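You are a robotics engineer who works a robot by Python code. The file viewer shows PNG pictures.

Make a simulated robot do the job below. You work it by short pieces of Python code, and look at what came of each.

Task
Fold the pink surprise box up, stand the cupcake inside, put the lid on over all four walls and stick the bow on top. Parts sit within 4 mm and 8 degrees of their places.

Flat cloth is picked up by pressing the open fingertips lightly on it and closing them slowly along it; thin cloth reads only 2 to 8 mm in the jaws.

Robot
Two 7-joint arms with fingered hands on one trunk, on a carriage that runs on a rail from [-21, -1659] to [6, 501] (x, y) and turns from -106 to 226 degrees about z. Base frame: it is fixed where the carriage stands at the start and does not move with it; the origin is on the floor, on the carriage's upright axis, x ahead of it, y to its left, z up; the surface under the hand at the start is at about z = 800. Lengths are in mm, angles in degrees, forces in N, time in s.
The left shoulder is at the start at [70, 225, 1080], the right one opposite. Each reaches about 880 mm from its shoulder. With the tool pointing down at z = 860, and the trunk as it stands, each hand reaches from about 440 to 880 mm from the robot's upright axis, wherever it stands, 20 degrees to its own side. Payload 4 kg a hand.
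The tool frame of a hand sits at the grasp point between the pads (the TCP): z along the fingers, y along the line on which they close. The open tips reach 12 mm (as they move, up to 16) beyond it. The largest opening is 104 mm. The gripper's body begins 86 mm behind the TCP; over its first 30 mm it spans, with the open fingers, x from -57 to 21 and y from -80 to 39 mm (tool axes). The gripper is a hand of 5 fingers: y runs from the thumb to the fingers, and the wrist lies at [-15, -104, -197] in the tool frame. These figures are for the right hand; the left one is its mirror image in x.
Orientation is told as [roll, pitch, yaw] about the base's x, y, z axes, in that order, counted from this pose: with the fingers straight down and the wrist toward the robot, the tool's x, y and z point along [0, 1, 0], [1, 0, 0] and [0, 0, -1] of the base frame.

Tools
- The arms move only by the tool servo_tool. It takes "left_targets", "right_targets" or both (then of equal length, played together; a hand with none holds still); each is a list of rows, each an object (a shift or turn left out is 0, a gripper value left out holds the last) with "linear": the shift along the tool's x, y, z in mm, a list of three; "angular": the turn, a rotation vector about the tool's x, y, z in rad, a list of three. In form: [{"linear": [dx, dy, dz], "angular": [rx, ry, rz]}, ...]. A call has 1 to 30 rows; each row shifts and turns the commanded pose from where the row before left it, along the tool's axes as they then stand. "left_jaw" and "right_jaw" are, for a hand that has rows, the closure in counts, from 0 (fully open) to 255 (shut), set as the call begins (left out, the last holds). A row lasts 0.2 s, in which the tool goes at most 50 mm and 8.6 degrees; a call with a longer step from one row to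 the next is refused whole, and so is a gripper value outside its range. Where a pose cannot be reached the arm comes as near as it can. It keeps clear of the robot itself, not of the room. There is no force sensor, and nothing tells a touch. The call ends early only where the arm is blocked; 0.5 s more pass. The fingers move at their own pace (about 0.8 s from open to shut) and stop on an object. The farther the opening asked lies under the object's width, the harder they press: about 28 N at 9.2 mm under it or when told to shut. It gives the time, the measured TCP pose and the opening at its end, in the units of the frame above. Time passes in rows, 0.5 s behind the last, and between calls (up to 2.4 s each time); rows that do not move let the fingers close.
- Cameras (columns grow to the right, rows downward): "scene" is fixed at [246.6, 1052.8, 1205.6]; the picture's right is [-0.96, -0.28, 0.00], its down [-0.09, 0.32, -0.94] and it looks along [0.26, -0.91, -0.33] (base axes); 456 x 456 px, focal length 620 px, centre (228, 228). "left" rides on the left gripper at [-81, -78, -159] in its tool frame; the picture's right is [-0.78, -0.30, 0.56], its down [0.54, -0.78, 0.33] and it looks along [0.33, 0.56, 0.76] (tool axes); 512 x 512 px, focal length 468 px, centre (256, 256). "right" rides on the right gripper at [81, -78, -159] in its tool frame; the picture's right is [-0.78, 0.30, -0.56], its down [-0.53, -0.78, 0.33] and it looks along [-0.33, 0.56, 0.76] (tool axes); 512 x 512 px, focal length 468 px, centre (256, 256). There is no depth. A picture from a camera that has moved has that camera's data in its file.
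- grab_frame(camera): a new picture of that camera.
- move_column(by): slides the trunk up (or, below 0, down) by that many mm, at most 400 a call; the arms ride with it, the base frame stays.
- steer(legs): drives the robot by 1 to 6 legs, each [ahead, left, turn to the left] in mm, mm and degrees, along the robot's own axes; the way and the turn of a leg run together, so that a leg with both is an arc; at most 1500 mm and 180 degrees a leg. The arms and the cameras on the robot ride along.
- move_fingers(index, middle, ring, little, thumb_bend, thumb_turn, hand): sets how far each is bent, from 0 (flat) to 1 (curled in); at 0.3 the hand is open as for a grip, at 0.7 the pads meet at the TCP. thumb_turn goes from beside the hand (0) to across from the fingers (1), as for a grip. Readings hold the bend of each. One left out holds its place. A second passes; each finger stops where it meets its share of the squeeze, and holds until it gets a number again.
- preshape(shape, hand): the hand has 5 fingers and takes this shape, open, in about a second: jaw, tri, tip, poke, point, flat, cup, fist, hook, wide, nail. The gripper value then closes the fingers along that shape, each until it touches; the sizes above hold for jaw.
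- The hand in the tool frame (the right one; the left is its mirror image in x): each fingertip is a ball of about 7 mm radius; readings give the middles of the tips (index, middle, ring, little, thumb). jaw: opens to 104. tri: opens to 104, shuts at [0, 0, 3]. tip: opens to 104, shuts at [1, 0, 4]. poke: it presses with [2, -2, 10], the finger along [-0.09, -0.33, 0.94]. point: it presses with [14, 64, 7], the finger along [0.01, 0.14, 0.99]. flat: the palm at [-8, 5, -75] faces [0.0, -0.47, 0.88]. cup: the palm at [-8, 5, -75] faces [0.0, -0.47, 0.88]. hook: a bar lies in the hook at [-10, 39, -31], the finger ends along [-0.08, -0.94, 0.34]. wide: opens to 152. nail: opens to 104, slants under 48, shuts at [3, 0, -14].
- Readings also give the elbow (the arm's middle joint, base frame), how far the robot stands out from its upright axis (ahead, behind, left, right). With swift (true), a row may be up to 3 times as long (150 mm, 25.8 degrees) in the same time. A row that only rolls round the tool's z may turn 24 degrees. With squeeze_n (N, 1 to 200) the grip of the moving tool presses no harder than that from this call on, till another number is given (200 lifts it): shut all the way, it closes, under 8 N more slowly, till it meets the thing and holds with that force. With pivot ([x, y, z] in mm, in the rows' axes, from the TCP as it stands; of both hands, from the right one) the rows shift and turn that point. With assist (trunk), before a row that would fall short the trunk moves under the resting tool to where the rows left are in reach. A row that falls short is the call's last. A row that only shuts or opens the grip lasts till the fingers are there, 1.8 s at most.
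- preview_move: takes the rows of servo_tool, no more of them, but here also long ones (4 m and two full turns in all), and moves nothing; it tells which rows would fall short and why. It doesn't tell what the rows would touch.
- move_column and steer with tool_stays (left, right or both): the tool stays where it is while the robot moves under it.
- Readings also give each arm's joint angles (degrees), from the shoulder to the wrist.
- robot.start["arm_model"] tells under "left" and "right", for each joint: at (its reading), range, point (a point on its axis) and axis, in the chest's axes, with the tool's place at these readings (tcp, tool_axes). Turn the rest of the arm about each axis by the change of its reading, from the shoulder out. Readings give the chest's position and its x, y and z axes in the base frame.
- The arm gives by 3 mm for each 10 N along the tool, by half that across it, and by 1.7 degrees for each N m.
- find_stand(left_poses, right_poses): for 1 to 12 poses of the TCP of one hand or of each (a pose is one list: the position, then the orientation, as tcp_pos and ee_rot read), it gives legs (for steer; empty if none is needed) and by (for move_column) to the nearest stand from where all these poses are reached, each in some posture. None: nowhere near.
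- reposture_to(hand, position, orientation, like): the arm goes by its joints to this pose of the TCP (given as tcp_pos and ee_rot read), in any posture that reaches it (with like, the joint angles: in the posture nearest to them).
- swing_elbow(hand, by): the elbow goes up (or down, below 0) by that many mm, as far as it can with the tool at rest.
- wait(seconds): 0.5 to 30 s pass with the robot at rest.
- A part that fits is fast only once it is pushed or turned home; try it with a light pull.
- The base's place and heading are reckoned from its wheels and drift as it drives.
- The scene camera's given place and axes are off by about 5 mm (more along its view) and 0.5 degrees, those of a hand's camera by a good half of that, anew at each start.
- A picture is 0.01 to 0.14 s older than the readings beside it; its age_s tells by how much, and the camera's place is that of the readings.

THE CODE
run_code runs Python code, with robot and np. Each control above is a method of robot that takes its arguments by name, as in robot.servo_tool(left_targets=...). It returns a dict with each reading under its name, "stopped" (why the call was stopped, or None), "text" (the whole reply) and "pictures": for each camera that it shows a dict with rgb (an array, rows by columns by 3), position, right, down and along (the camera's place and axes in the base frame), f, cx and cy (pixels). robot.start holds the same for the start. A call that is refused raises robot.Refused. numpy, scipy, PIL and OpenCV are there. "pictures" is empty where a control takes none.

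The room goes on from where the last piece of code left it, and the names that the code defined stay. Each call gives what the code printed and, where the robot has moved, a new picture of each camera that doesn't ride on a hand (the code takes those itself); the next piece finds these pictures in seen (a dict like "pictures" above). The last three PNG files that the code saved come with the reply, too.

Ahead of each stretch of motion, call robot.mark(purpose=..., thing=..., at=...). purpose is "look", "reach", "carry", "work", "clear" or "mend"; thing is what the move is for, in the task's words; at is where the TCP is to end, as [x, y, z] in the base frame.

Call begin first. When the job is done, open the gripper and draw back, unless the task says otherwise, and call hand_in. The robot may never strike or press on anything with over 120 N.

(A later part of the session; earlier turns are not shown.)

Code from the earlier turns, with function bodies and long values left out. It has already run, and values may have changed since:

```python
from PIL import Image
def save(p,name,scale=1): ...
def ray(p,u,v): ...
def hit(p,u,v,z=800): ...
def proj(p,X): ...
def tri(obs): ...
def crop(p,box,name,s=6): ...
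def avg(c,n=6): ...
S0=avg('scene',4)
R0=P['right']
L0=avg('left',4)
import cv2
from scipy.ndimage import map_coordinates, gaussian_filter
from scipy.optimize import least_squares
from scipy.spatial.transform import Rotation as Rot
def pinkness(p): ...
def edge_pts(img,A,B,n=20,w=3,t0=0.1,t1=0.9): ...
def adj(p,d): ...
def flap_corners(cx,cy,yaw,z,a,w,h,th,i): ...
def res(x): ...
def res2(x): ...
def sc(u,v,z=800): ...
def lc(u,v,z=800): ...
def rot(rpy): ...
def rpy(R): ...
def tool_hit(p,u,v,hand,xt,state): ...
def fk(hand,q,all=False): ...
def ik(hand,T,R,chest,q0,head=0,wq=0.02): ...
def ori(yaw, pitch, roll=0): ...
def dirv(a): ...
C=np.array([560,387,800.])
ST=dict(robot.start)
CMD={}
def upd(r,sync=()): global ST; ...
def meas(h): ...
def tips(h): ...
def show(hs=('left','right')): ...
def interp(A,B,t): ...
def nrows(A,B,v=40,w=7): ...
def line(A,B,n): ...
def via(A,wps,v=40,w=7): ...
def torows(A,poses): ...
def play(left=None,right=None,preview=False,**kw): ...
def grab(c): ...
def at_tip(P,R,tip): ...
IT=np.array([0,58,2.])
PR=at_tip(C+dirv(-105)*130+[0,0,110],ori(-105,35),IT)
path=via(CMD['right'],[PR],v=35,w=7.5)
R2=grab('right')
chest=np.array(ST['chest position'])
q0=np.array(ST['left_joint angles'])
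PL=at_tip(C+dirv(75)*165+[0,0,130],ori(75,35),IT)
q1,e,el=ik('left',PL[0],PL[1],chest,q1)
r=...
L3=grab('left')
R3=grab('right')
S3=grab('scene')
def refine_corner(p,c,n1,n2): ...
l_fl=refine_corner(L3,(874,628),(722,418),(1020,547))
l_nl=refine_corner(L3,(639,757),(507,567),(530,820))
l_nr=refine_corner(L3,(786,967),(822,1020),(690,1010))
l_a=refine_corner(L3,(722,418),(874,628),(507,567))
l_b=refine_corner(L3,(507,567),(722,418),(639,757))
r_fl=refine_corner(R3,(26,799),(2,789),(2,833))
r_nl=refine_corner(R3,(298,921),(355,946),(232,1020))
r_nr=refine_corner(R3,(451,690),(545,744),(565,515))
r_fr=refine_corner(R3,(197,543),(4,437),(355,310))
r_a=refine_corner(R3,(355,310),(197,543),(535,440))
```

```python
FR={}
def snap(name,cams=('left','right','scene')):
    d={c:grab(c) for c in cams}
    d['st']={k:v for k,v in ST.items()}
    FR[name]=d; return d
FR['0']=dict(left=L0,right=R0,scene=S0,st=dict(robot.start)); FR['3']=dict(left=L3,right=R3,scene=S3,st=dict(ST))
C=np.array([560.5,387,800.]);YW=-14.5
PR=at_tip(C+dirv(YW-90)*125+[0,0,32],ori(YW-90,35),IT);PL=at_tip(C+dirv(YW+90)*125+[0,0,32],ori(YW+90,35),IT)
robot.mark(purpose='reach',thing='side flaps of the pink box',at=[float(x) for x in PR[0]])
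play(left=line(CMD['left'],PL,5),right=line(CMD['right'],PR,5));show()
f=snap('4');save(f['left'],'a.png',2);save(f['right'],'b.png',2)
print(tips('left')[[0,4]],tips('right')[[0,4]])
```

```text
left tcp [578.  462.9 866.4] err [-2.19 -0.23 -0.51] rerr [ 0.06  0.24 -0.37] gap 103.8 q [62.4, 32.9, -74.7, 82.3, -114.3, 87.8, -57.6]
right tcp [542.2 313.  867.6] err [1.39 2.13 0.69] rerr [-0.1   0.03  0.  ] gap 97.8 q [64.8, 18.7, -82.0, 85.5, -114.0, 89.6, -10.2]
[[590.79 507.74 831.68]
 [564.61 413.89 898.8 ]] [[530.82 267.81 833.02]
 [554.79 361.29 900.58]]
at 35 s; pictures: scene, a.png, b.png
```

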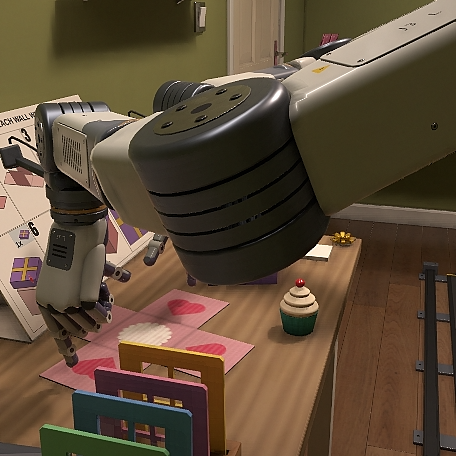

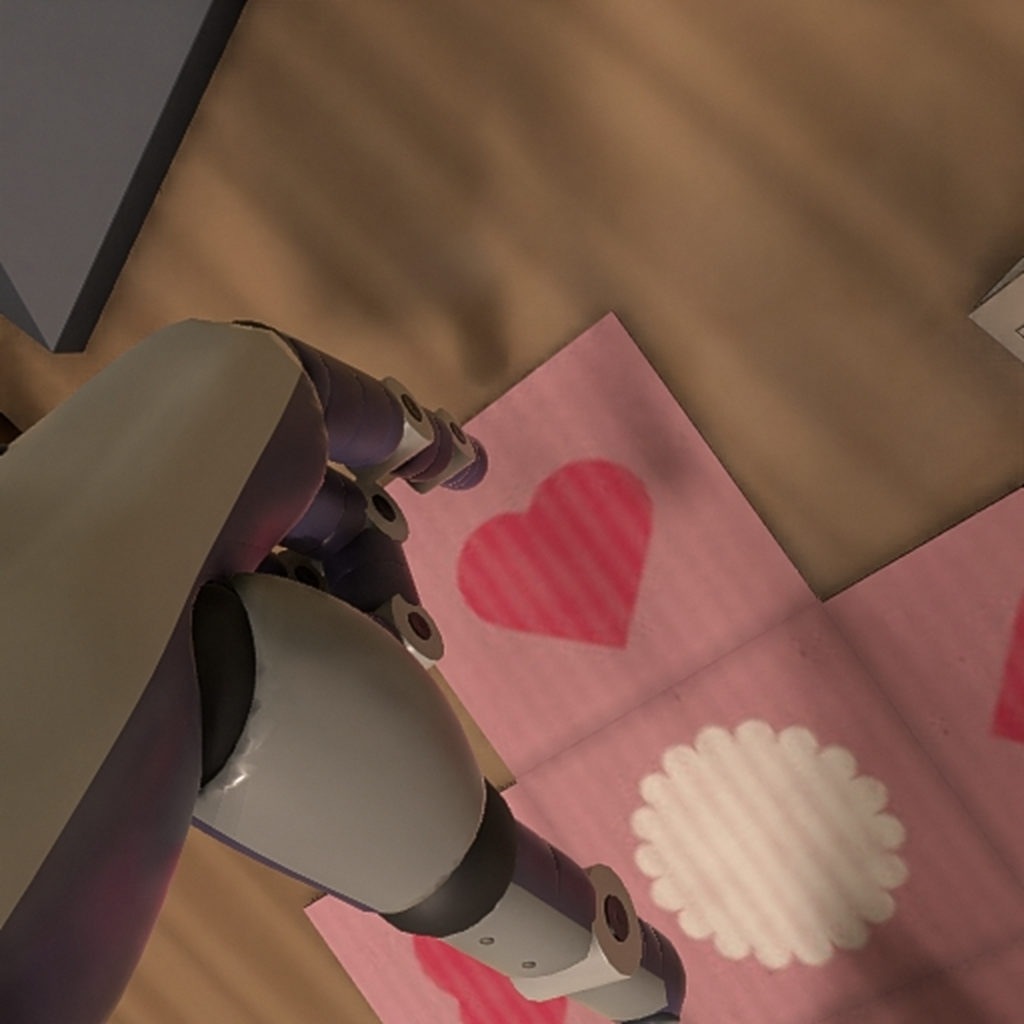

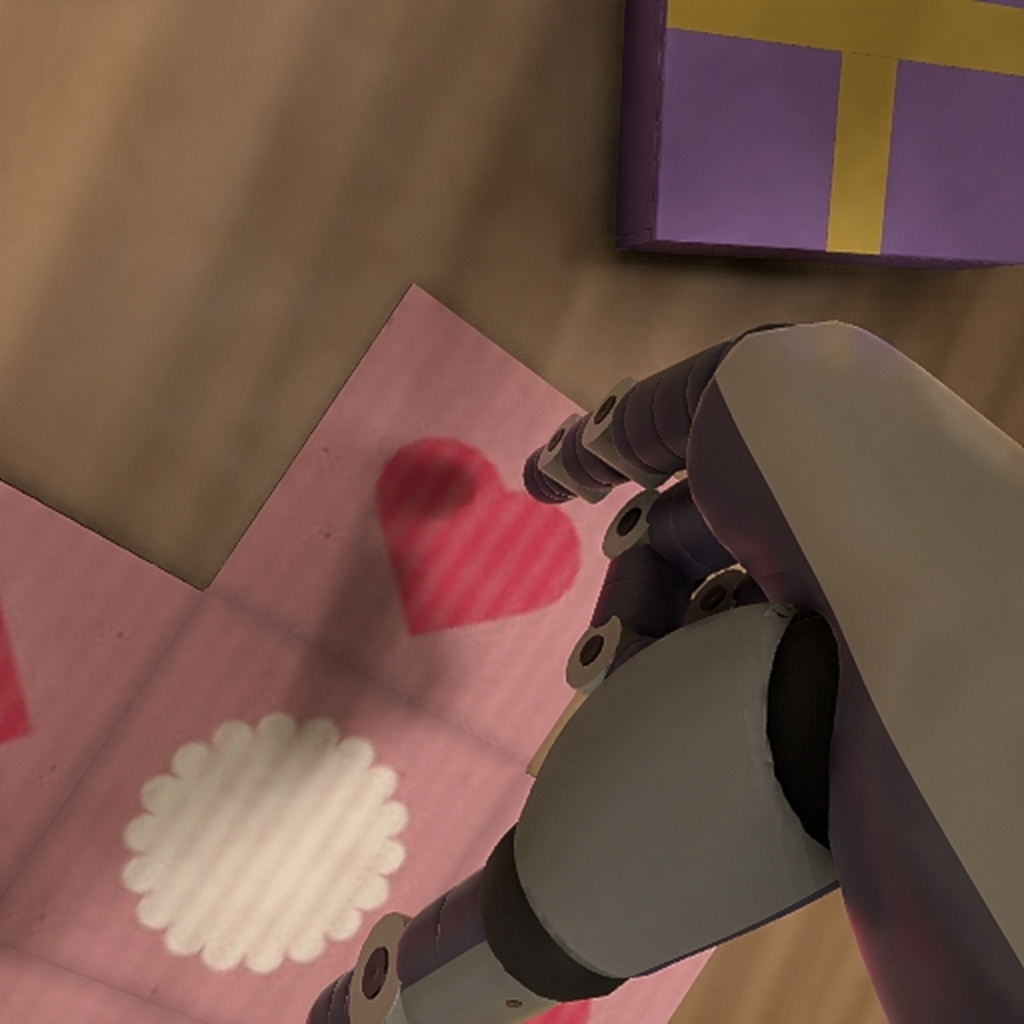

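```python
def cadj(p,d):
    M=np.array([p['right'],p['down'],p['along']]).T
    M2=M@Rot.from_rotvec(np.radians(d[3:6])).as_matrix()
    q=dict(p);q['position']=np.array(p['position'])+M@d[:3];q['right'],q['down'],q['along']=M2.T
    if len(d)>6: q['f']=p['f']*(1+d[6]/100)
    return q
def box_edges(b,dims,th=(0,0,0,0)):
    # b: x,y,yaw,z ; dims: wu (half width of left/right flaps), wv (half width near/far), Lu, Lv
    E=[]
    for i in range(4):
        u=dirv(b[2]+90*i);v=dirv(b[2]+90*i+90)
        w=dims[1] if i%2==0 else dims[0]; a=dims[0] if i%2==0 else dims[1]; L=(dims[2] if i%2==0 else dims[3])-a
        c=np.array([b[0],b[1],b[3]])+a*u;e=u*np.cos(np.radians(th[i]))+np.array([0,0,np.sin(np.radians(th[i]))])
        q=[c-w*v,c-w*v+L*e,c+w*v+L*e,c+w*v]
        E+=[(q[0],q[1]),(q[1],q[2]),(q[2],q[3])]
    return E
def samp(img,q,order=1): return np.stack([map_coordinates(img[...,k],[q[:,1]-.5,q[:,0]-.5],order=order,mode='nearest') for k in range(3)],1)
def ispink(c): return (c[0]>90)and(c[2]>0.9*c[1])and(c[0]>1.25*c[1])
def iswood(c): return (c[0]>55)and(c[2]<0.78*c[1])and(c[0]>1.1*c[1])
def find_edges(p,E,w=7,n=12):
    img=np.asarray(p['rgb'],float);H=img.shape[0];out=[]
    for k,(A,B) in enumerate(E):
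        a,b=proj(p,A),proj(p,B);d=(b-a)/np.linalg.norm(b-a);nr=np.array([-d[1],d[0]])
        for t in np.linspace(.1,.9,n):
            c=a+(b-a)*t
            if min(c)<w+2 or max(c)>H-w-2: continue
            s=np.arange(-w-3,w+3.01,.2)
            pr=sum(samp(img,c+s[:,None]*nr+j*d) for j in(-1,0,1))/3
            for sg in (1,-1):
                P_=pr[::sg];ss=s[::sg]
                if ispink(P_[:6].mean(0)) and iswood(P_[-6:].mean(0)):
                    g=P_[:,2]+0.5*P_[:,0]-0.3*P_[:,1]
                    dg=gaussian_filter(g,2,order=1);i=np.argmin(dg)
                    if 12<i<len(g)-12 and ispink(P_[max(i-14,0)]): 
                        off=0.5*(dg[i-1]-dg[i+1])/(dg[i-1]-2*dg[i]+dg[i+1])
                        out.append((k,c+(ss[i]+off*(ss[1]-ss[0]))*nr))
    return out
def edge_res(p,E,ob):
    if not ob: return np.zeros(0)
    k=np.array([o[0] for o in ob]);q=np.array([o[1] for o in ob])
    A=proj(p,np.array([e[0] for e in E]))[k];B=proj(p,np.array([e[1] for e in E]))[k]
    d=B-A;d/=np.linalg.norm(d,axis=1)[:,None]
    return (q-A)[:,0]*-d[:,1]+(q-A)[:,1]*d[:,0]
def doily_pts(p,c,rad=38):
    img=np.asarray(p['rgb'],float);m=((img[...,1]>0.80*img[...,0])&(img[...,2]>0.68*img[...,0])&(img[...,0]>110)).astype(np.uint8)
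    n,lab,stt,cen=cv2.connectedComponentsWithStats(m);u,v=proj(p,c).astype(int)
    if not(0<=u<img.shape[1] and 0<=v<img.shape[0]) or lab[v,u]==0: return None
    ys,xs=np.nonzero(lab==lab[v,u]);return np.c_[xs+.5,ys+.5]
names=['0','3','4']
b0={'0':[560,386,-17,802],'3':[560.5,387,-14.5,802],'4':[560.5,387,-14.3,802]};dims=np.array([51,49.5,141,141.])
CAL={c:np.zeros(7) for c in ('left','right','scene')}
tipobs={'left':[(0,np.array([-0.8,58,2.]),(231.0,232.5))],'right':[(0,np.array([0.8,58,2.]),(275.5,238.5))]}
def unpack(x):
    cal={c:x[7*i:7*i+7] for i,c in enumerate(('left','right','scene'))}
    return cal,x[21:25],x[25],{n:np.r_[x[26+3*i:29+3*i],x[25]] for i,n in enumerate(names)},x[35:38]
x=np.r_[np.zeros(21),dims,802,np.concatenate([b0[n][:3] for n in names]),0,0,0]
def camof(n,c,cal,dr):
    p=cadj(FR[n][c],cal[c])
    if n!='0' and c!='scene':
        Rz=Rot.from_euler('z',dr[2],degrees=True).as_matrix();o=np.array([3,325,0.])
        p['position']=o+Rz@(p['position']-o)+[dr[0],dr[1],0]
        for k in('right','down','along'):p[k]=Rz@p[k]
    return p
def run(x,fsig,its=(9,4)):
    for w in its:
        cal,dm,z,bb,dr=unpack(x)
        OB={(n,c):find_edges(camof(n,c,cal,dr),box_edges(bb[n],dm),w=w if c!='scene' else 4) for n in names for c in('left','right','scene') if (n,c)!=('0','right')}
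        def f(x):
            cal,dm,z,bb,dr=unpack(x);r=[]
            for (n,c),ob in OB.items(): r+=list(edge_res(camof(n,c,cal,dr),box_edges(bb[n],dm),ob)/1.2)
            for c,k in(('left',.6),('right',.6),('scene',1)): r+=list(cal[c]/(k*np.array([3,3,6,.35,.35,.35,1])*[1,1,1,1,1,1,fsig]))
            r+=list(dr/[2,4,.3])+[(z-802)/5]+list((bb['4']-bb['3'])[:3]/[.5,.5,.3])
            return np.array(r)
        s=least_squares(f,x,loss='soft_l1');x=s.x
    cal,dm,z,bb,dr=unpack(x)
    print(cal,'\ndims',dm,'z',z,bb,dr,'cost',s.cost)
    print({k:(len(ob),round(float(np.std(edge_res(camof(*k,cal,dr),box_edges(bb[k[0]],dm),ob))),2)) for k,ob in OB.items()})
    return x
x1=run(x,0.01);x2=run(x1,2)
for c in('left','right'):
    p=FR['4'][c];s4=FR['4']['st'];T=np.array(s4[c+'_tcp_pos']);R=rot(s4[c+'_ee_rot'])
    print(c,proj(p,T+np.array(s4[c+'_fingertips'])[[0,4]]@R.T),proj(cadj(p,unpack(x1)[0][c]),T+np.array(s4[c+'_fingertips'])[[0,4]]@R.T),proj(cadj(p,unpack(x2)[0][c]),T+np.array(s4[c+'_fingertips'])[[0,4]]@R.T))
crop(FR['4']['left'],(200,200,260,260),'a.png',12);crop(FR['4']['right'],(250,200,310,260),'b.png',12)
```

```text
{'left': array([-0.79, -1.79,  0.97, -0.45,  0.36,  0.17, -0.  ]), 'right': array([ 1.88, -0.33, 11.49,  0.02,  0.02,  0.04,  0.  ]), 'scene': array([ 1.34, -1.26, -0.25, -0.15, -0.15, -0.13, -0.  ])} 
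dims [ 49.72  48.45 139.3  139.57] z 800.444478327948 {'0': array([556.27, 386.45, -16.88, 800.44]), '3': array([556.16, 382.82, -13.97, 800.44]), '4': array([555.95, 382.71, -13.9 , 800.44])} [-0.57 -2.45  0.09] cost 18.66558720630337
{('0', 'left'): (81, 0.14), ('0', 'scene'): (93, 0.37), ('3', 'left'): (59, 0.18), ('3', 'right'): (58, 0.14), ('3', 'scene'): (93, 0.39), ('4', 'left'): (33, 0.23), ('4', 'right'): (28, 0.2), ('4', 'scene'): (76, 0.35)}
{'left': array([-1.08, -1.24,  1.61, -0.41,  0.27,  0.16, -0.93]), 'right': array([ 2.83, -0.81,  6.07, -0.  ,  0.04,  0.04,  1.12]), 'scene': array([ 1.49, -1.94,  4.23, -0.07, -0.09, -0.12, -1.17])} 
dims [ 49.95  48.63 140.05 140.16] z 801.5142642372399 {'0': array([555.99, 386.01, -16.92, 801.51]), '3': array([555.85, 382.36, -13.99, 801.51]), '4': array([555.65, 382.24, -13.84, 801.51])} [-0.51 -1.95  0.03] cost 17.650086983611864
{('0', 'left'): (81, 0.14), ('0', 'scene'): (92, 0.35), ('3', 'left'): (59, 0.16), ('3', 'right'): (57, 0.14), ('3', 'scene'): (93, 0.37), ('4', 'left'): (33, 0.21), ('4', 'right'): (29, 0.13), ('4', 'scene'): (76, 0.45)}
left [[231.69 233.77]
 [322.51 496.06]] [[230.21 233.82]
 [322.66 497.71]] [[231.68 233.13]
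 [323.89 495.29]]
right [[282.36 237.05]
 [190.03 499.95]] [[279.48 236.94]
 [178.92 520.42]] [[276.89 238.02]
 [177.66 515.07]]
at 35 s; pictures: a.png, b.png
```

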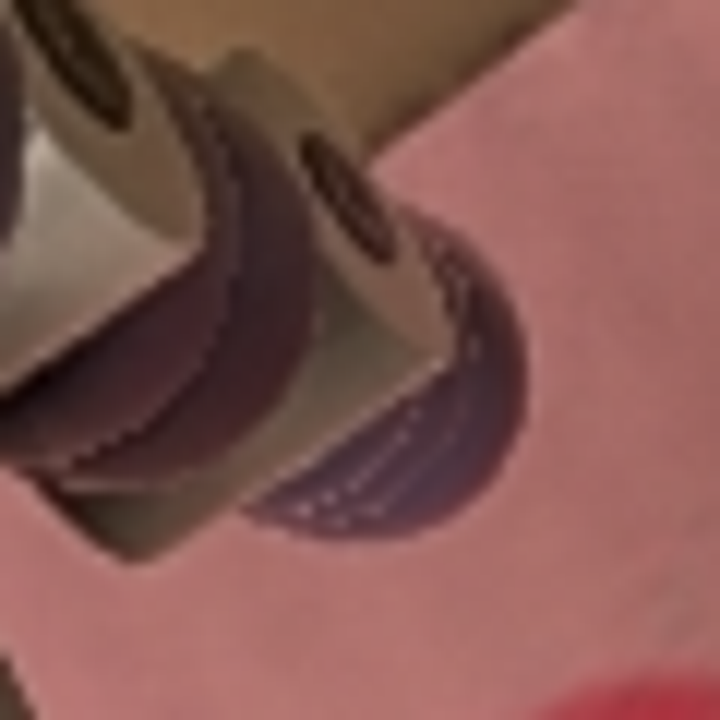

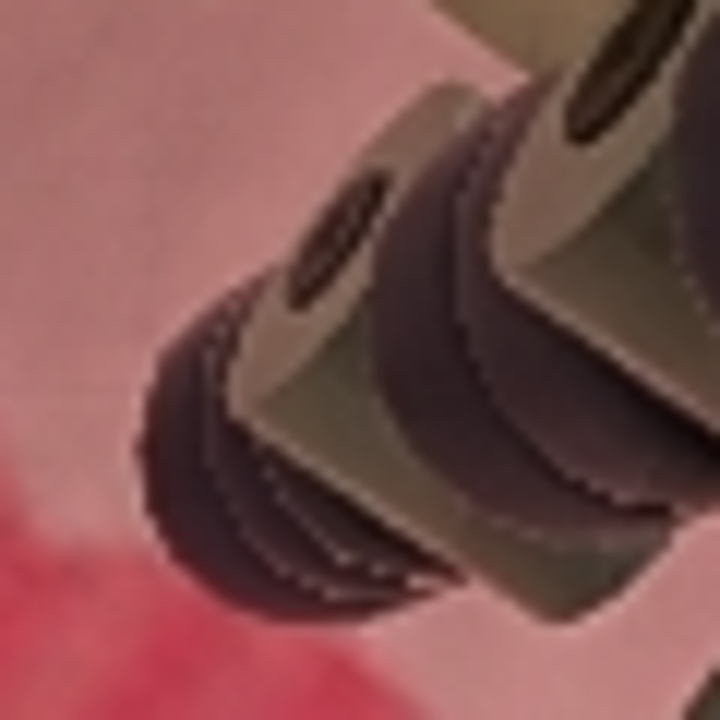

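```python
CAL=unpack(x2)[0];DIMS=np.array([50,48.6,140,140.])
def shift(h,d): return (CMD[h][0]+np.array(d,float),CMD[h][1])
robot.mark(purpose='work',thing='pink box, slide it out from under the board',at=[float(x) for x in CMD['right'][0]+[-35,5,-26]])
pl=[shift('left',[0,0,d]) for d in(-12,-19,-22.5,-25.5)];pr=[shift('right',[0,0,d]) for d in(-13,-20,-23.5,-26.8)]
play(left=pl,right=pr);show()
print(tips('left')[0],tips('right')[0],ST['left_fingertips'][0],ST['right_fingertips'][0],ST['left_bend'],ST['right_bend'])
f=snap('5');crop(f['left'],(170,140,350,320),'a.png',5);crop(f['right'],(170,140,350,320),'b.png',5)
```

```text
left tcp [578.  462.4 844.1] err [-2.19 -0.73  2.69] rerr [ 0.46 -0.21 -0.24] gap 98.8 q [60.9, 31.6, -75.7, 79.6, -115.9, 85.2, -58.3]
right tcp [540.3 310.8 843.8] err [-0.51 -0.07  3.69] rerr [-0.55 -0.11  0.03] gap 97.8 q [63.1, 18.1, -83.3, 83.3, -115.7, 87.5, -11.0]
[589.38 505.44 810.35] [529.16 267.03 809.24] [0.0, 55.8, 2.6] [0.0, 56.8, 2.9] [0.32, 0.93, 0.95, 0.96, 0.3, 0.97] [0.32, 0.93, 0.95, 0.96, 0.3, 0.97]
at 37 s; pictures: scene, a.png, b.png
```

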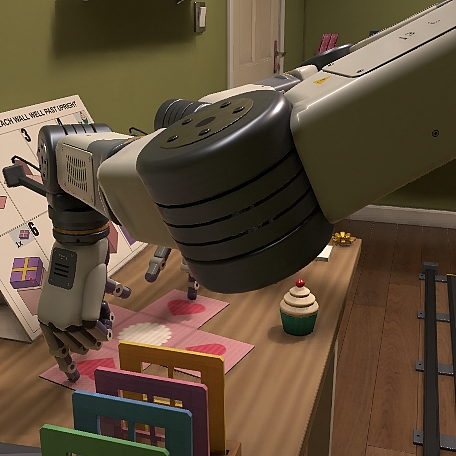

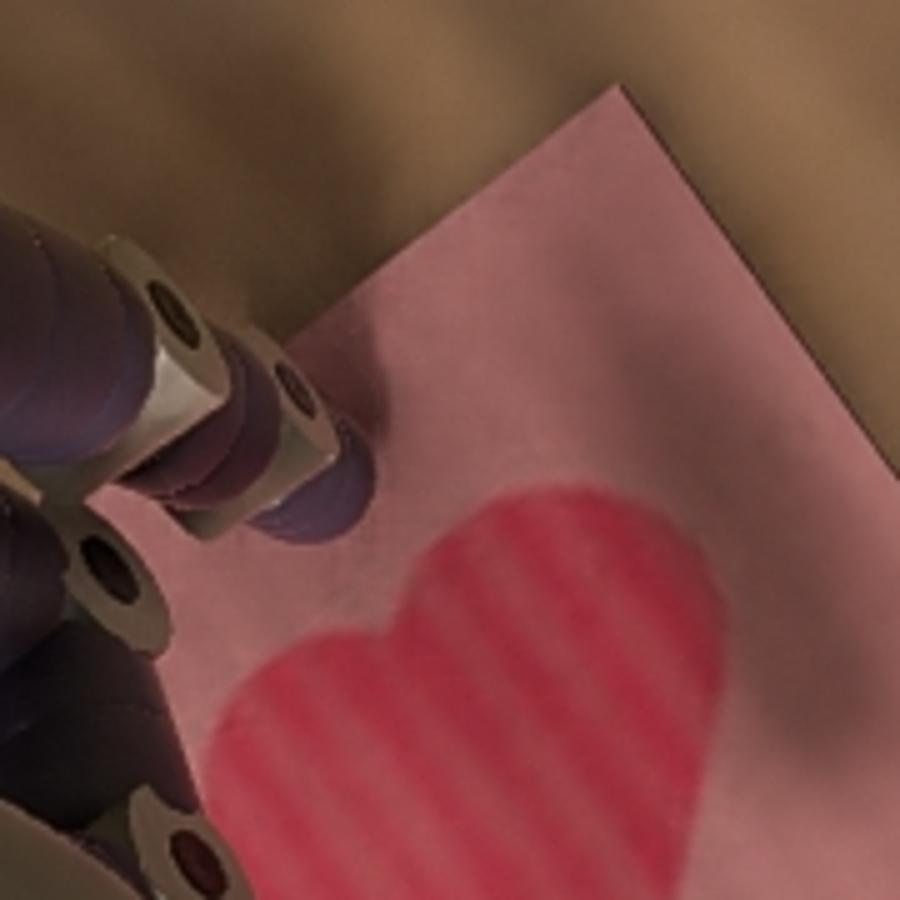

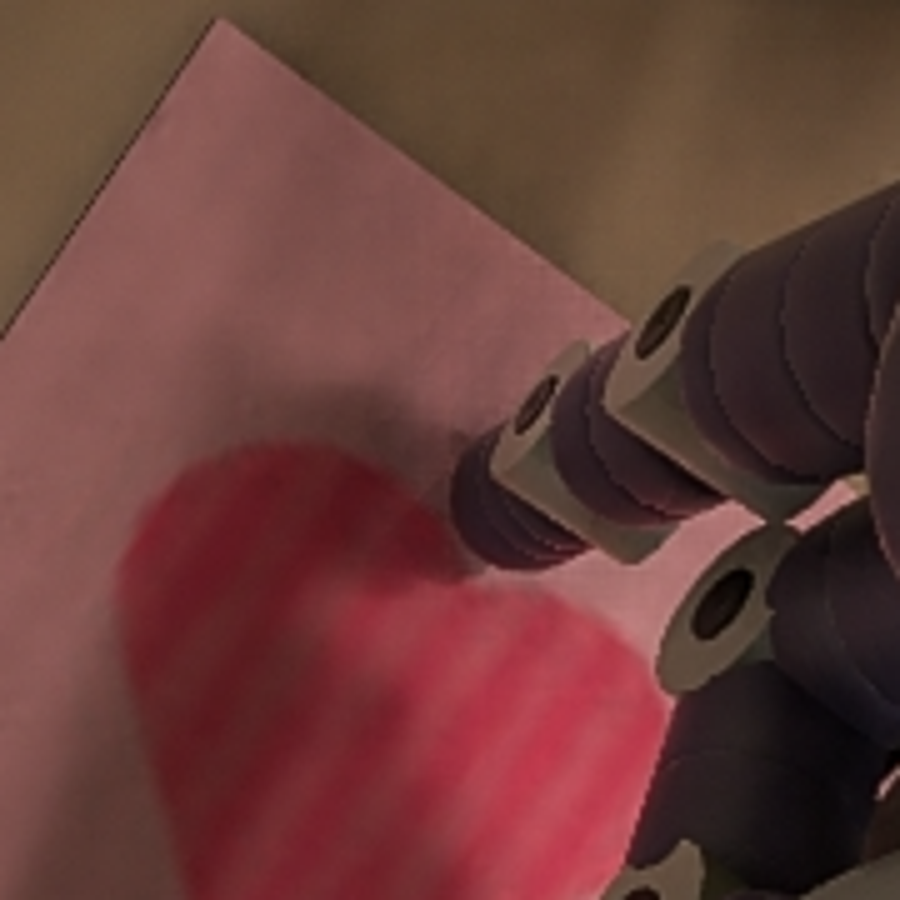

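```python
def boxfit(f,b,th=(0,0,0,0),free=(),cams=('left','right','scene'),ws=(9,4),fitz=False,verbose=True):
    x=np.r_[b[:4],th].astype(float);idx=[0,1,2]+([3] if fitz else [])+[4+i for i in free]
    ps={c:cadj(f[c],CAL[c]) for c in cams}
    for w in ws:
        OB={c:find_edges(ps[c],box_edges(x[:4],DIMS,x[4:]),w=w if c!='scene' else min(w,5)) for c in cams}
        def g(y):
            xx=x.copy();xx[idx]=y
            return np.concatenate([edge_res(ps[c],box_edges(xx[:4],DIMS,xx[4:]),OB[c])*(0.4 if c=='scene' and len(cams)>1 else 1) for c in cams]+[(y-x[idx])*0.01])
        s=least_squares(g,x[idx],loss='soft_l1');x[idx]=s.x
    if verbose: print(cams,x,{c:(len(OB[c]),round(float(np.std(edge_res(ps[c],box_edges(x[:4],DIMS,x[4:]),OB[c]))),2) if OB[c] else 0) for c in cams})
    return x
def overlay(f,c,x,name,s=2,extra=()):
    p=cadj(f[c],CAL[c]);im=cv2.resize(np.asarray(p['rgb']).astype(np.uint8),None,fx=s,fy=s,interpolation=cv2.INTER_CUBIC)
    for A,B in list(box_edges(x[:4],DIMS,x[4:]))+list(extra):
        a,b=proj(p,A)*s,proj(p,B)*s;cv2.line(im,tuple(int(v) for v in a),tuple(int(v) for v in b),(0,255,255),1)
    Image.fromarray(im).save(name)
bx=boxfit(FR['5'],[555.6,382.2,-13.8,801.5])
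d=np.array([-38,8,0.])
play(left=[shift('left',d*t+[0,0,.8]) for t in(.1,.3,.55,.8,.95,1)],right=[shift('right',d*t+[0,0,.8]) for t in(.1,.3,.55,.8,.95,1)]);show()
f=snap('6');bx=boxfit(f,bx[:4]+[-37,8,0,0],ws=(14,6,4))
overlay(f,'left',bx,'a.png');overlay(f,'right',bx,'b.png')
print(tips('left')[0],tips('right')[0])
```

```text
('left', 'right', 'scene') [555.39 383.8  -13.88 801.5    0.     0.     0.     0.  ] {'left': (28, 0.32), 'right': (26, 0.82), 'scene': (70, 0.67)}
left tcp [540.6 472.4 844.6] err [-1.59  1.27  2.39] rerr [ 0.39 -0.1  -0.4 ] gap 103.8 q [58.7, 37.1, -76.0, 89.7, -116.5, 85.7, -53.7]
right tcp [501.9 318.8 843.6] err [-0.91 -0.07  2.69] rerr [0.  0.  0.1] gap 91.8 q [61.4, 19.7, -84.3, 91.6, -117.1, 88.5, -4.5]
('left', 'right', 'scene') [506.35 398.92 -14.47 801.5    0.     0.     0.     0.  ] {'left': (5, 0.27), 'right': (5, 0.25), 'scene': (10, 1.48)}
[552.18 518.65 809.28] [492.12 279.5  810.6 ]
at 41 s; pictures: scene, a.png, b.png
```

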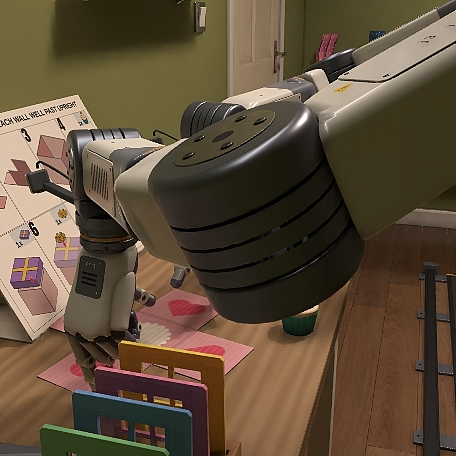

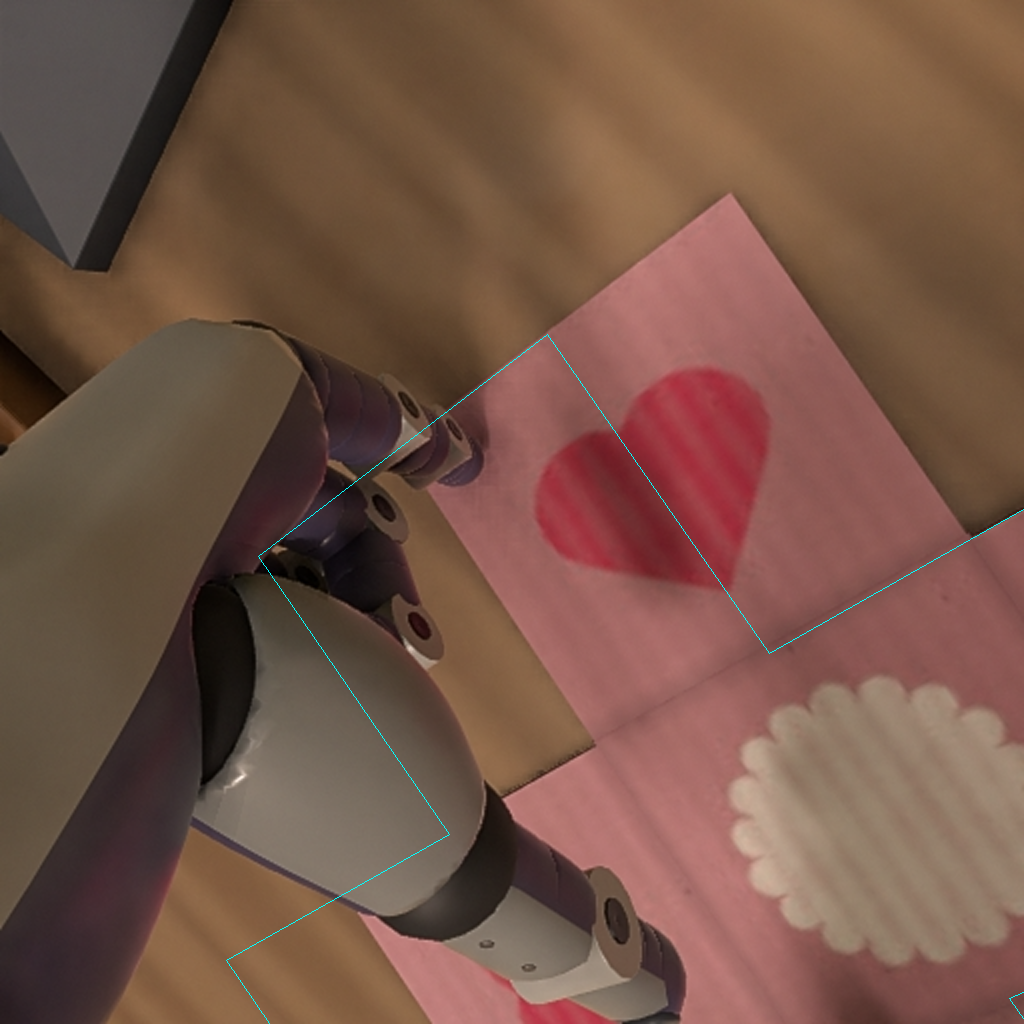

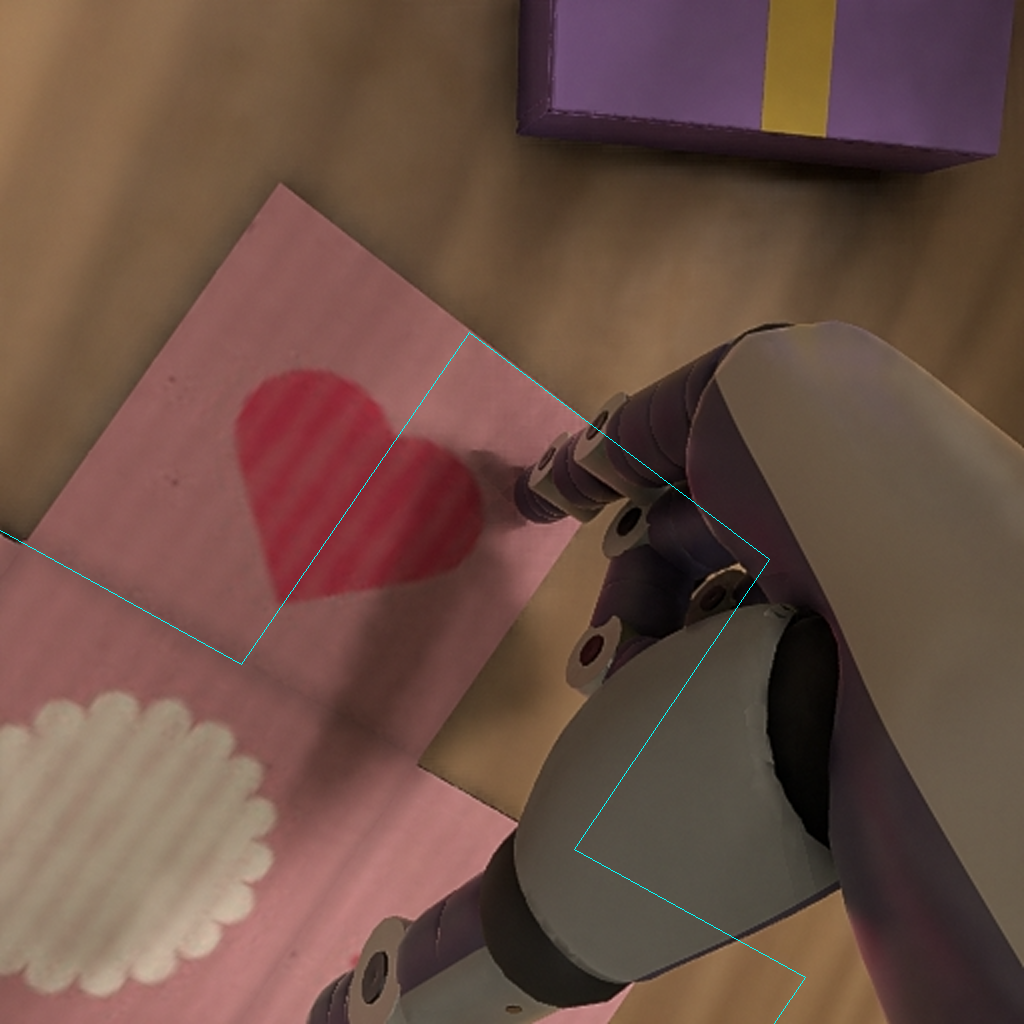

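```python
bx=boxfit(FR['6'],[555.4,383.8,-13.9,801.5]);C=np.array([bx[0],bx[1],800.]);YW=bx[2]
NT=np.array([0,28,-4.])
def side(h): return YW+90 if h=='left' else YW-90
def tp(h,r,z,pitch,tip,lat=0): return at_tip(C+dirv(side(h))*r+dirv(YW)*lat+[0,0,z],ori(side(h),pitch),tip)
PL=tp('left',152,28,30,NT);PR=tp('right',152,28,30,NT)
print(PL[0]-CMD['left'][0],PR[0]-CMD['right'][0])
robot.mark(purpose='reach',thing='outer edges of the side flaps',at=[float(x) for x in PR[0]])
pl=[shift('left',[0,0,8])];pr=[shift('right',[0,0,8])]
a=(interp(pl[0],PL,.4)[0]+[0,0,10],interp(pl[0],PL,.4)[1]);b=(interp(pr[0],PR,.4)[0]+[0,0,10],interp(pr[0],PR,.4)[1])
play(left=pl+line(pl[0],a,2)+line(a,PL,4),right=pr+line(pr[0],b,2)+line(b,PR,4),left_jaw=150,right_jaw=150);show()
print(ST['left_fingertips'],ST['right_fingertips'],ST['left_bend'],ST['right_bend'])
f=snap('7');save(f['left'],'a.png',2);save(f['right'],'b.png',2);crop(f['scene'],(0,280,140,420),'c.png',7)
```

```text
('left', 'right', 'scene') [555.71 386.32 -14.47 801.5    0.     0.     0.     0.  ] {'left': (42, 1.08), 'right': (38, 1.12), 'scene': (55, 0.66)}
[44.94 36.95 -3.67] [ 21.47 -54.31  -2.37]
left tcp [585.9 507.3 840.2] err [-1.23 -0.79  1.66] rerr [-0.29  0.08 -0.43] gap 42.1 q [61.7, 34.8, -77.1, 79.4, -117.9, 85.4, -60.5]
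right tcp [524.5 264.8 839. ] err [0.22 0.24 0.46] rerr [ 0.19 -0.05 -0.03] gap 41.5 q [63.3, 23.6, -85.1, 88.8, -115.6, 90.5, -10.2]
[[-2.3, 28.7, -12.6], [9.3, -4.1, -47.3], [24.4, -6.4, -56.0], [37.0, -9.1, -61.5], [-1.0, -29.4, -14.5]] [[1.1, 28.1, -14.6], [-8.6, -2.7, -47.6], [-24.9, -6.8, -55.5], [-37.1, -7.0, -61.3], [0.7, -29.2, -15.2]] [0.63, 0.93, 0.95, 0.96, 0.41, 1.0] [0.63, 0.93, 0.95, 0.96, 0.41, 1.0]
at 43 s; pictures: scene, a.png, b.png, c.png
```

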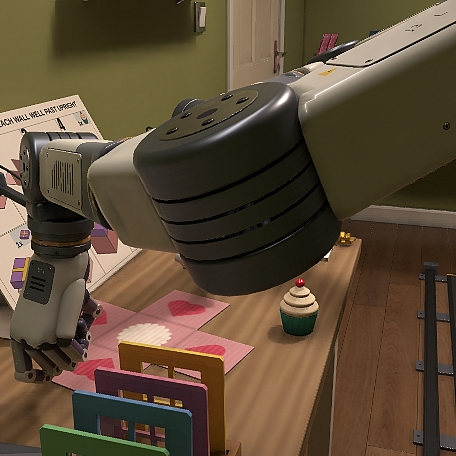

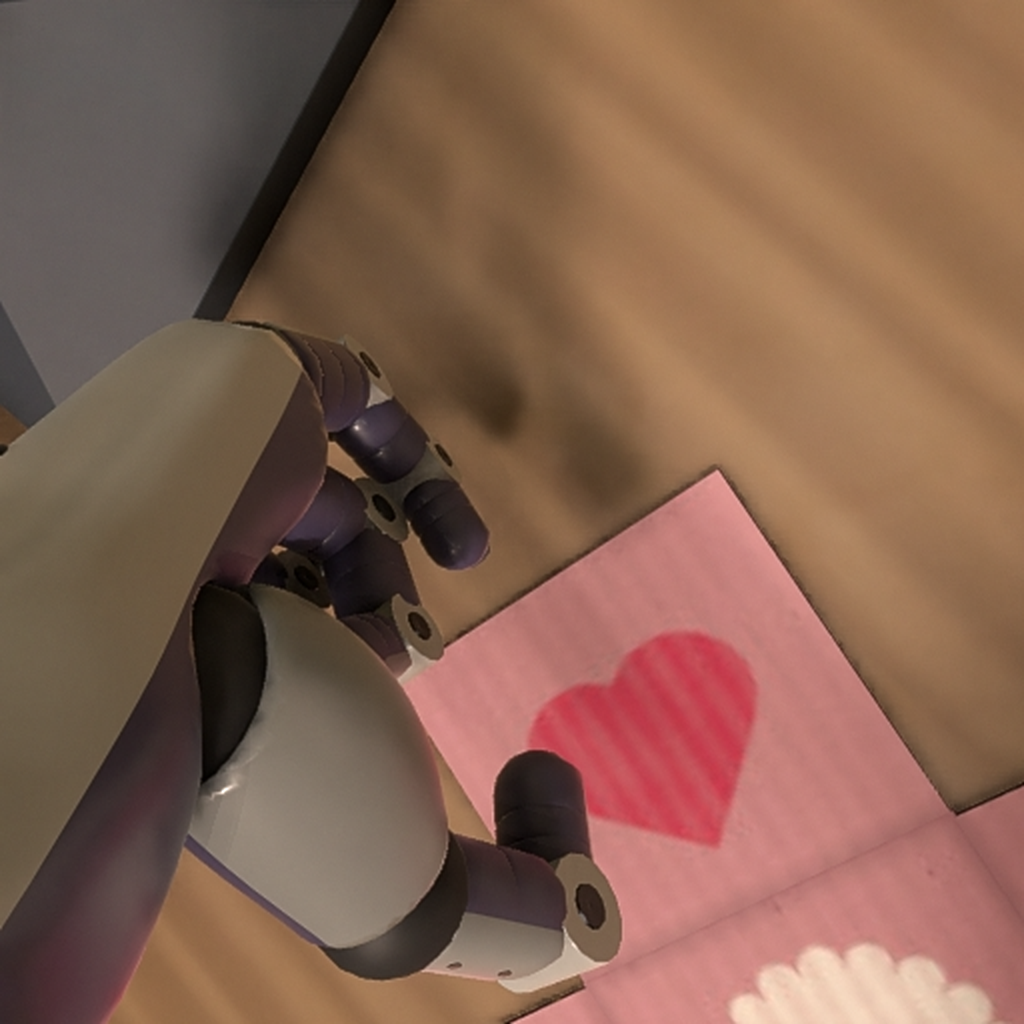

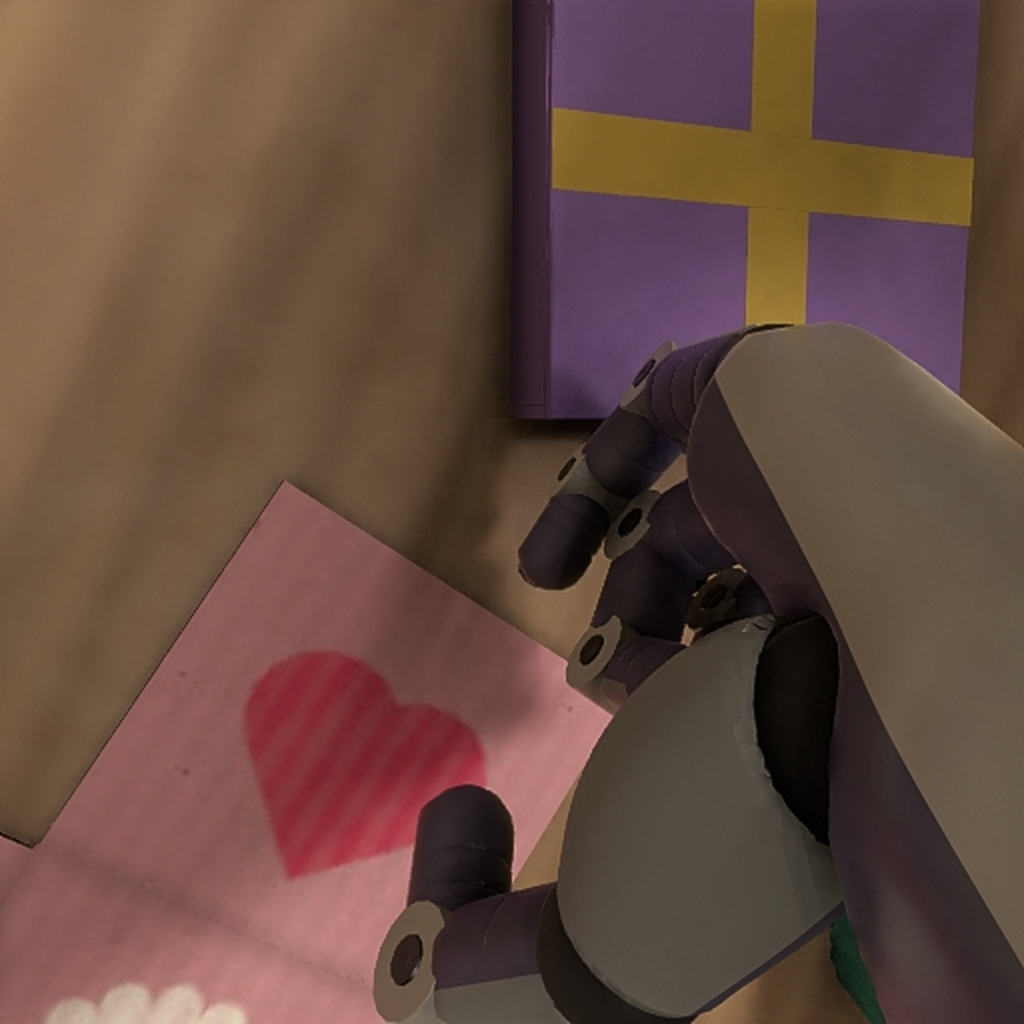

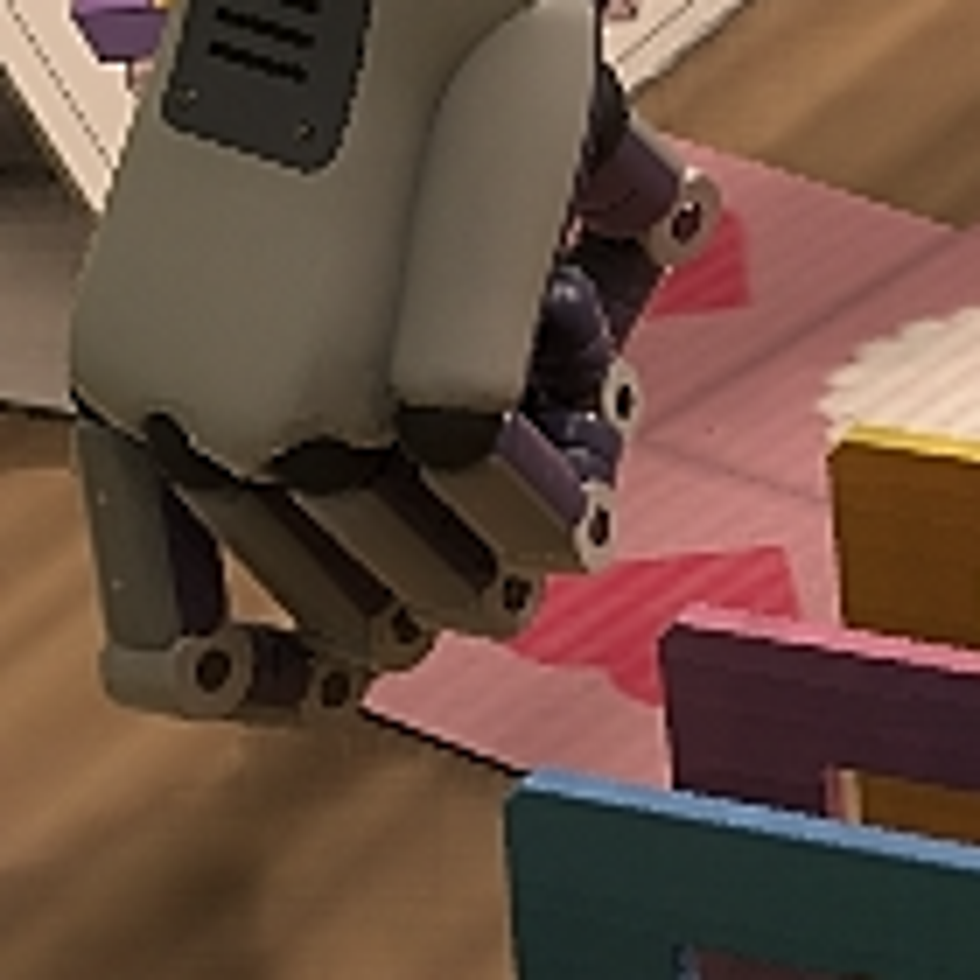

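```python
f=FR['7']
pl_=cadj(f['left'],CAL['left']);pr_=cadj(f['right'],CAL['right']);ps_=cadj(f['scene'],CAL['scene'])
for n,(u,v,xt) in dict(pip=(370,360,-14),dip=(444,453,-11.5),ball=(455,538,-1),tip=(590,906,-9),tball=(538,785,0),mdip=(420,626,1),mpip=(385,511,0.5)).items(): print('L',n,tool_hit(pl_,u/2,v/2,'left',xt,f['st']))
for n,(u,v,xt) in dict(pip=(645,371,14),dip=(566,467,11.5),ball=(552,557,1),tip=(407,958,9),tball=(466,822,0)).items(): print('R',n,tool_hit(pr_,u/2,v/2,'right',xt,f['st']))
T,R=meas('left')
for n,a,b in (('pip',(370,360),(212,670)),('dip',(444,453),(335,690))):
    o,d=ray(ps_,b[0]/7,280+b[1]/7);o=R.T@(o-T);d=R.T@d
    print(n,o+d*(5-o[0])/d[0])
crop(f['left'],(195,225,265,295),'a.png',13);crop(f['right'],(245,232,315,302),'b.png',13)
bx=boxfit(f,bx[:4]);boxfit(f,bx[:4],cams=('left',));boxfit(f,bx[:4],cams=('right',))
```

```text
L pip [-14.    56.17 -45.37]
L dip [-11.5   44.75 -23.35]
L ball [ -1.    34.24 -10.94]
L tip [ -9.   -47.32 -22.42]
L tball [  0.   -21.73  -9.03]
L mdip [  1.     7.37 -31.1 ]
L mpip [  0.5   33.63 -32.46]
R pip [ 14.    53.94 -45.08]
R dip [ 11.5   43.34 -22.18]
R ball [ 1.   32.87 -8.72]
R tip [  9.   -49.65 -21.26]
R tball [  0.   -23.83  -8.09]
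pip [  5.    54.73 -43.35]
dip [  5.    43.48 -18.46]
('left', 'right', 'scene') [557.11 387.33 -14.23 801.5    0.     0.     0.     0.  ] {'left': (28, 0.37), 'right': (15, 0.38), 'scene': (64, 1.0)}
('left',) [556.57 387.53 -14.54 801.5    0.     0.     0.     0.  ] {'left': (28, 0.07)}
('right',) [557.   384.04 -14.62 801.5    0.     0.     0.     0.  ] {'right': (25, 0.07)}
at 43 s; pictures: a.png, b.png
```

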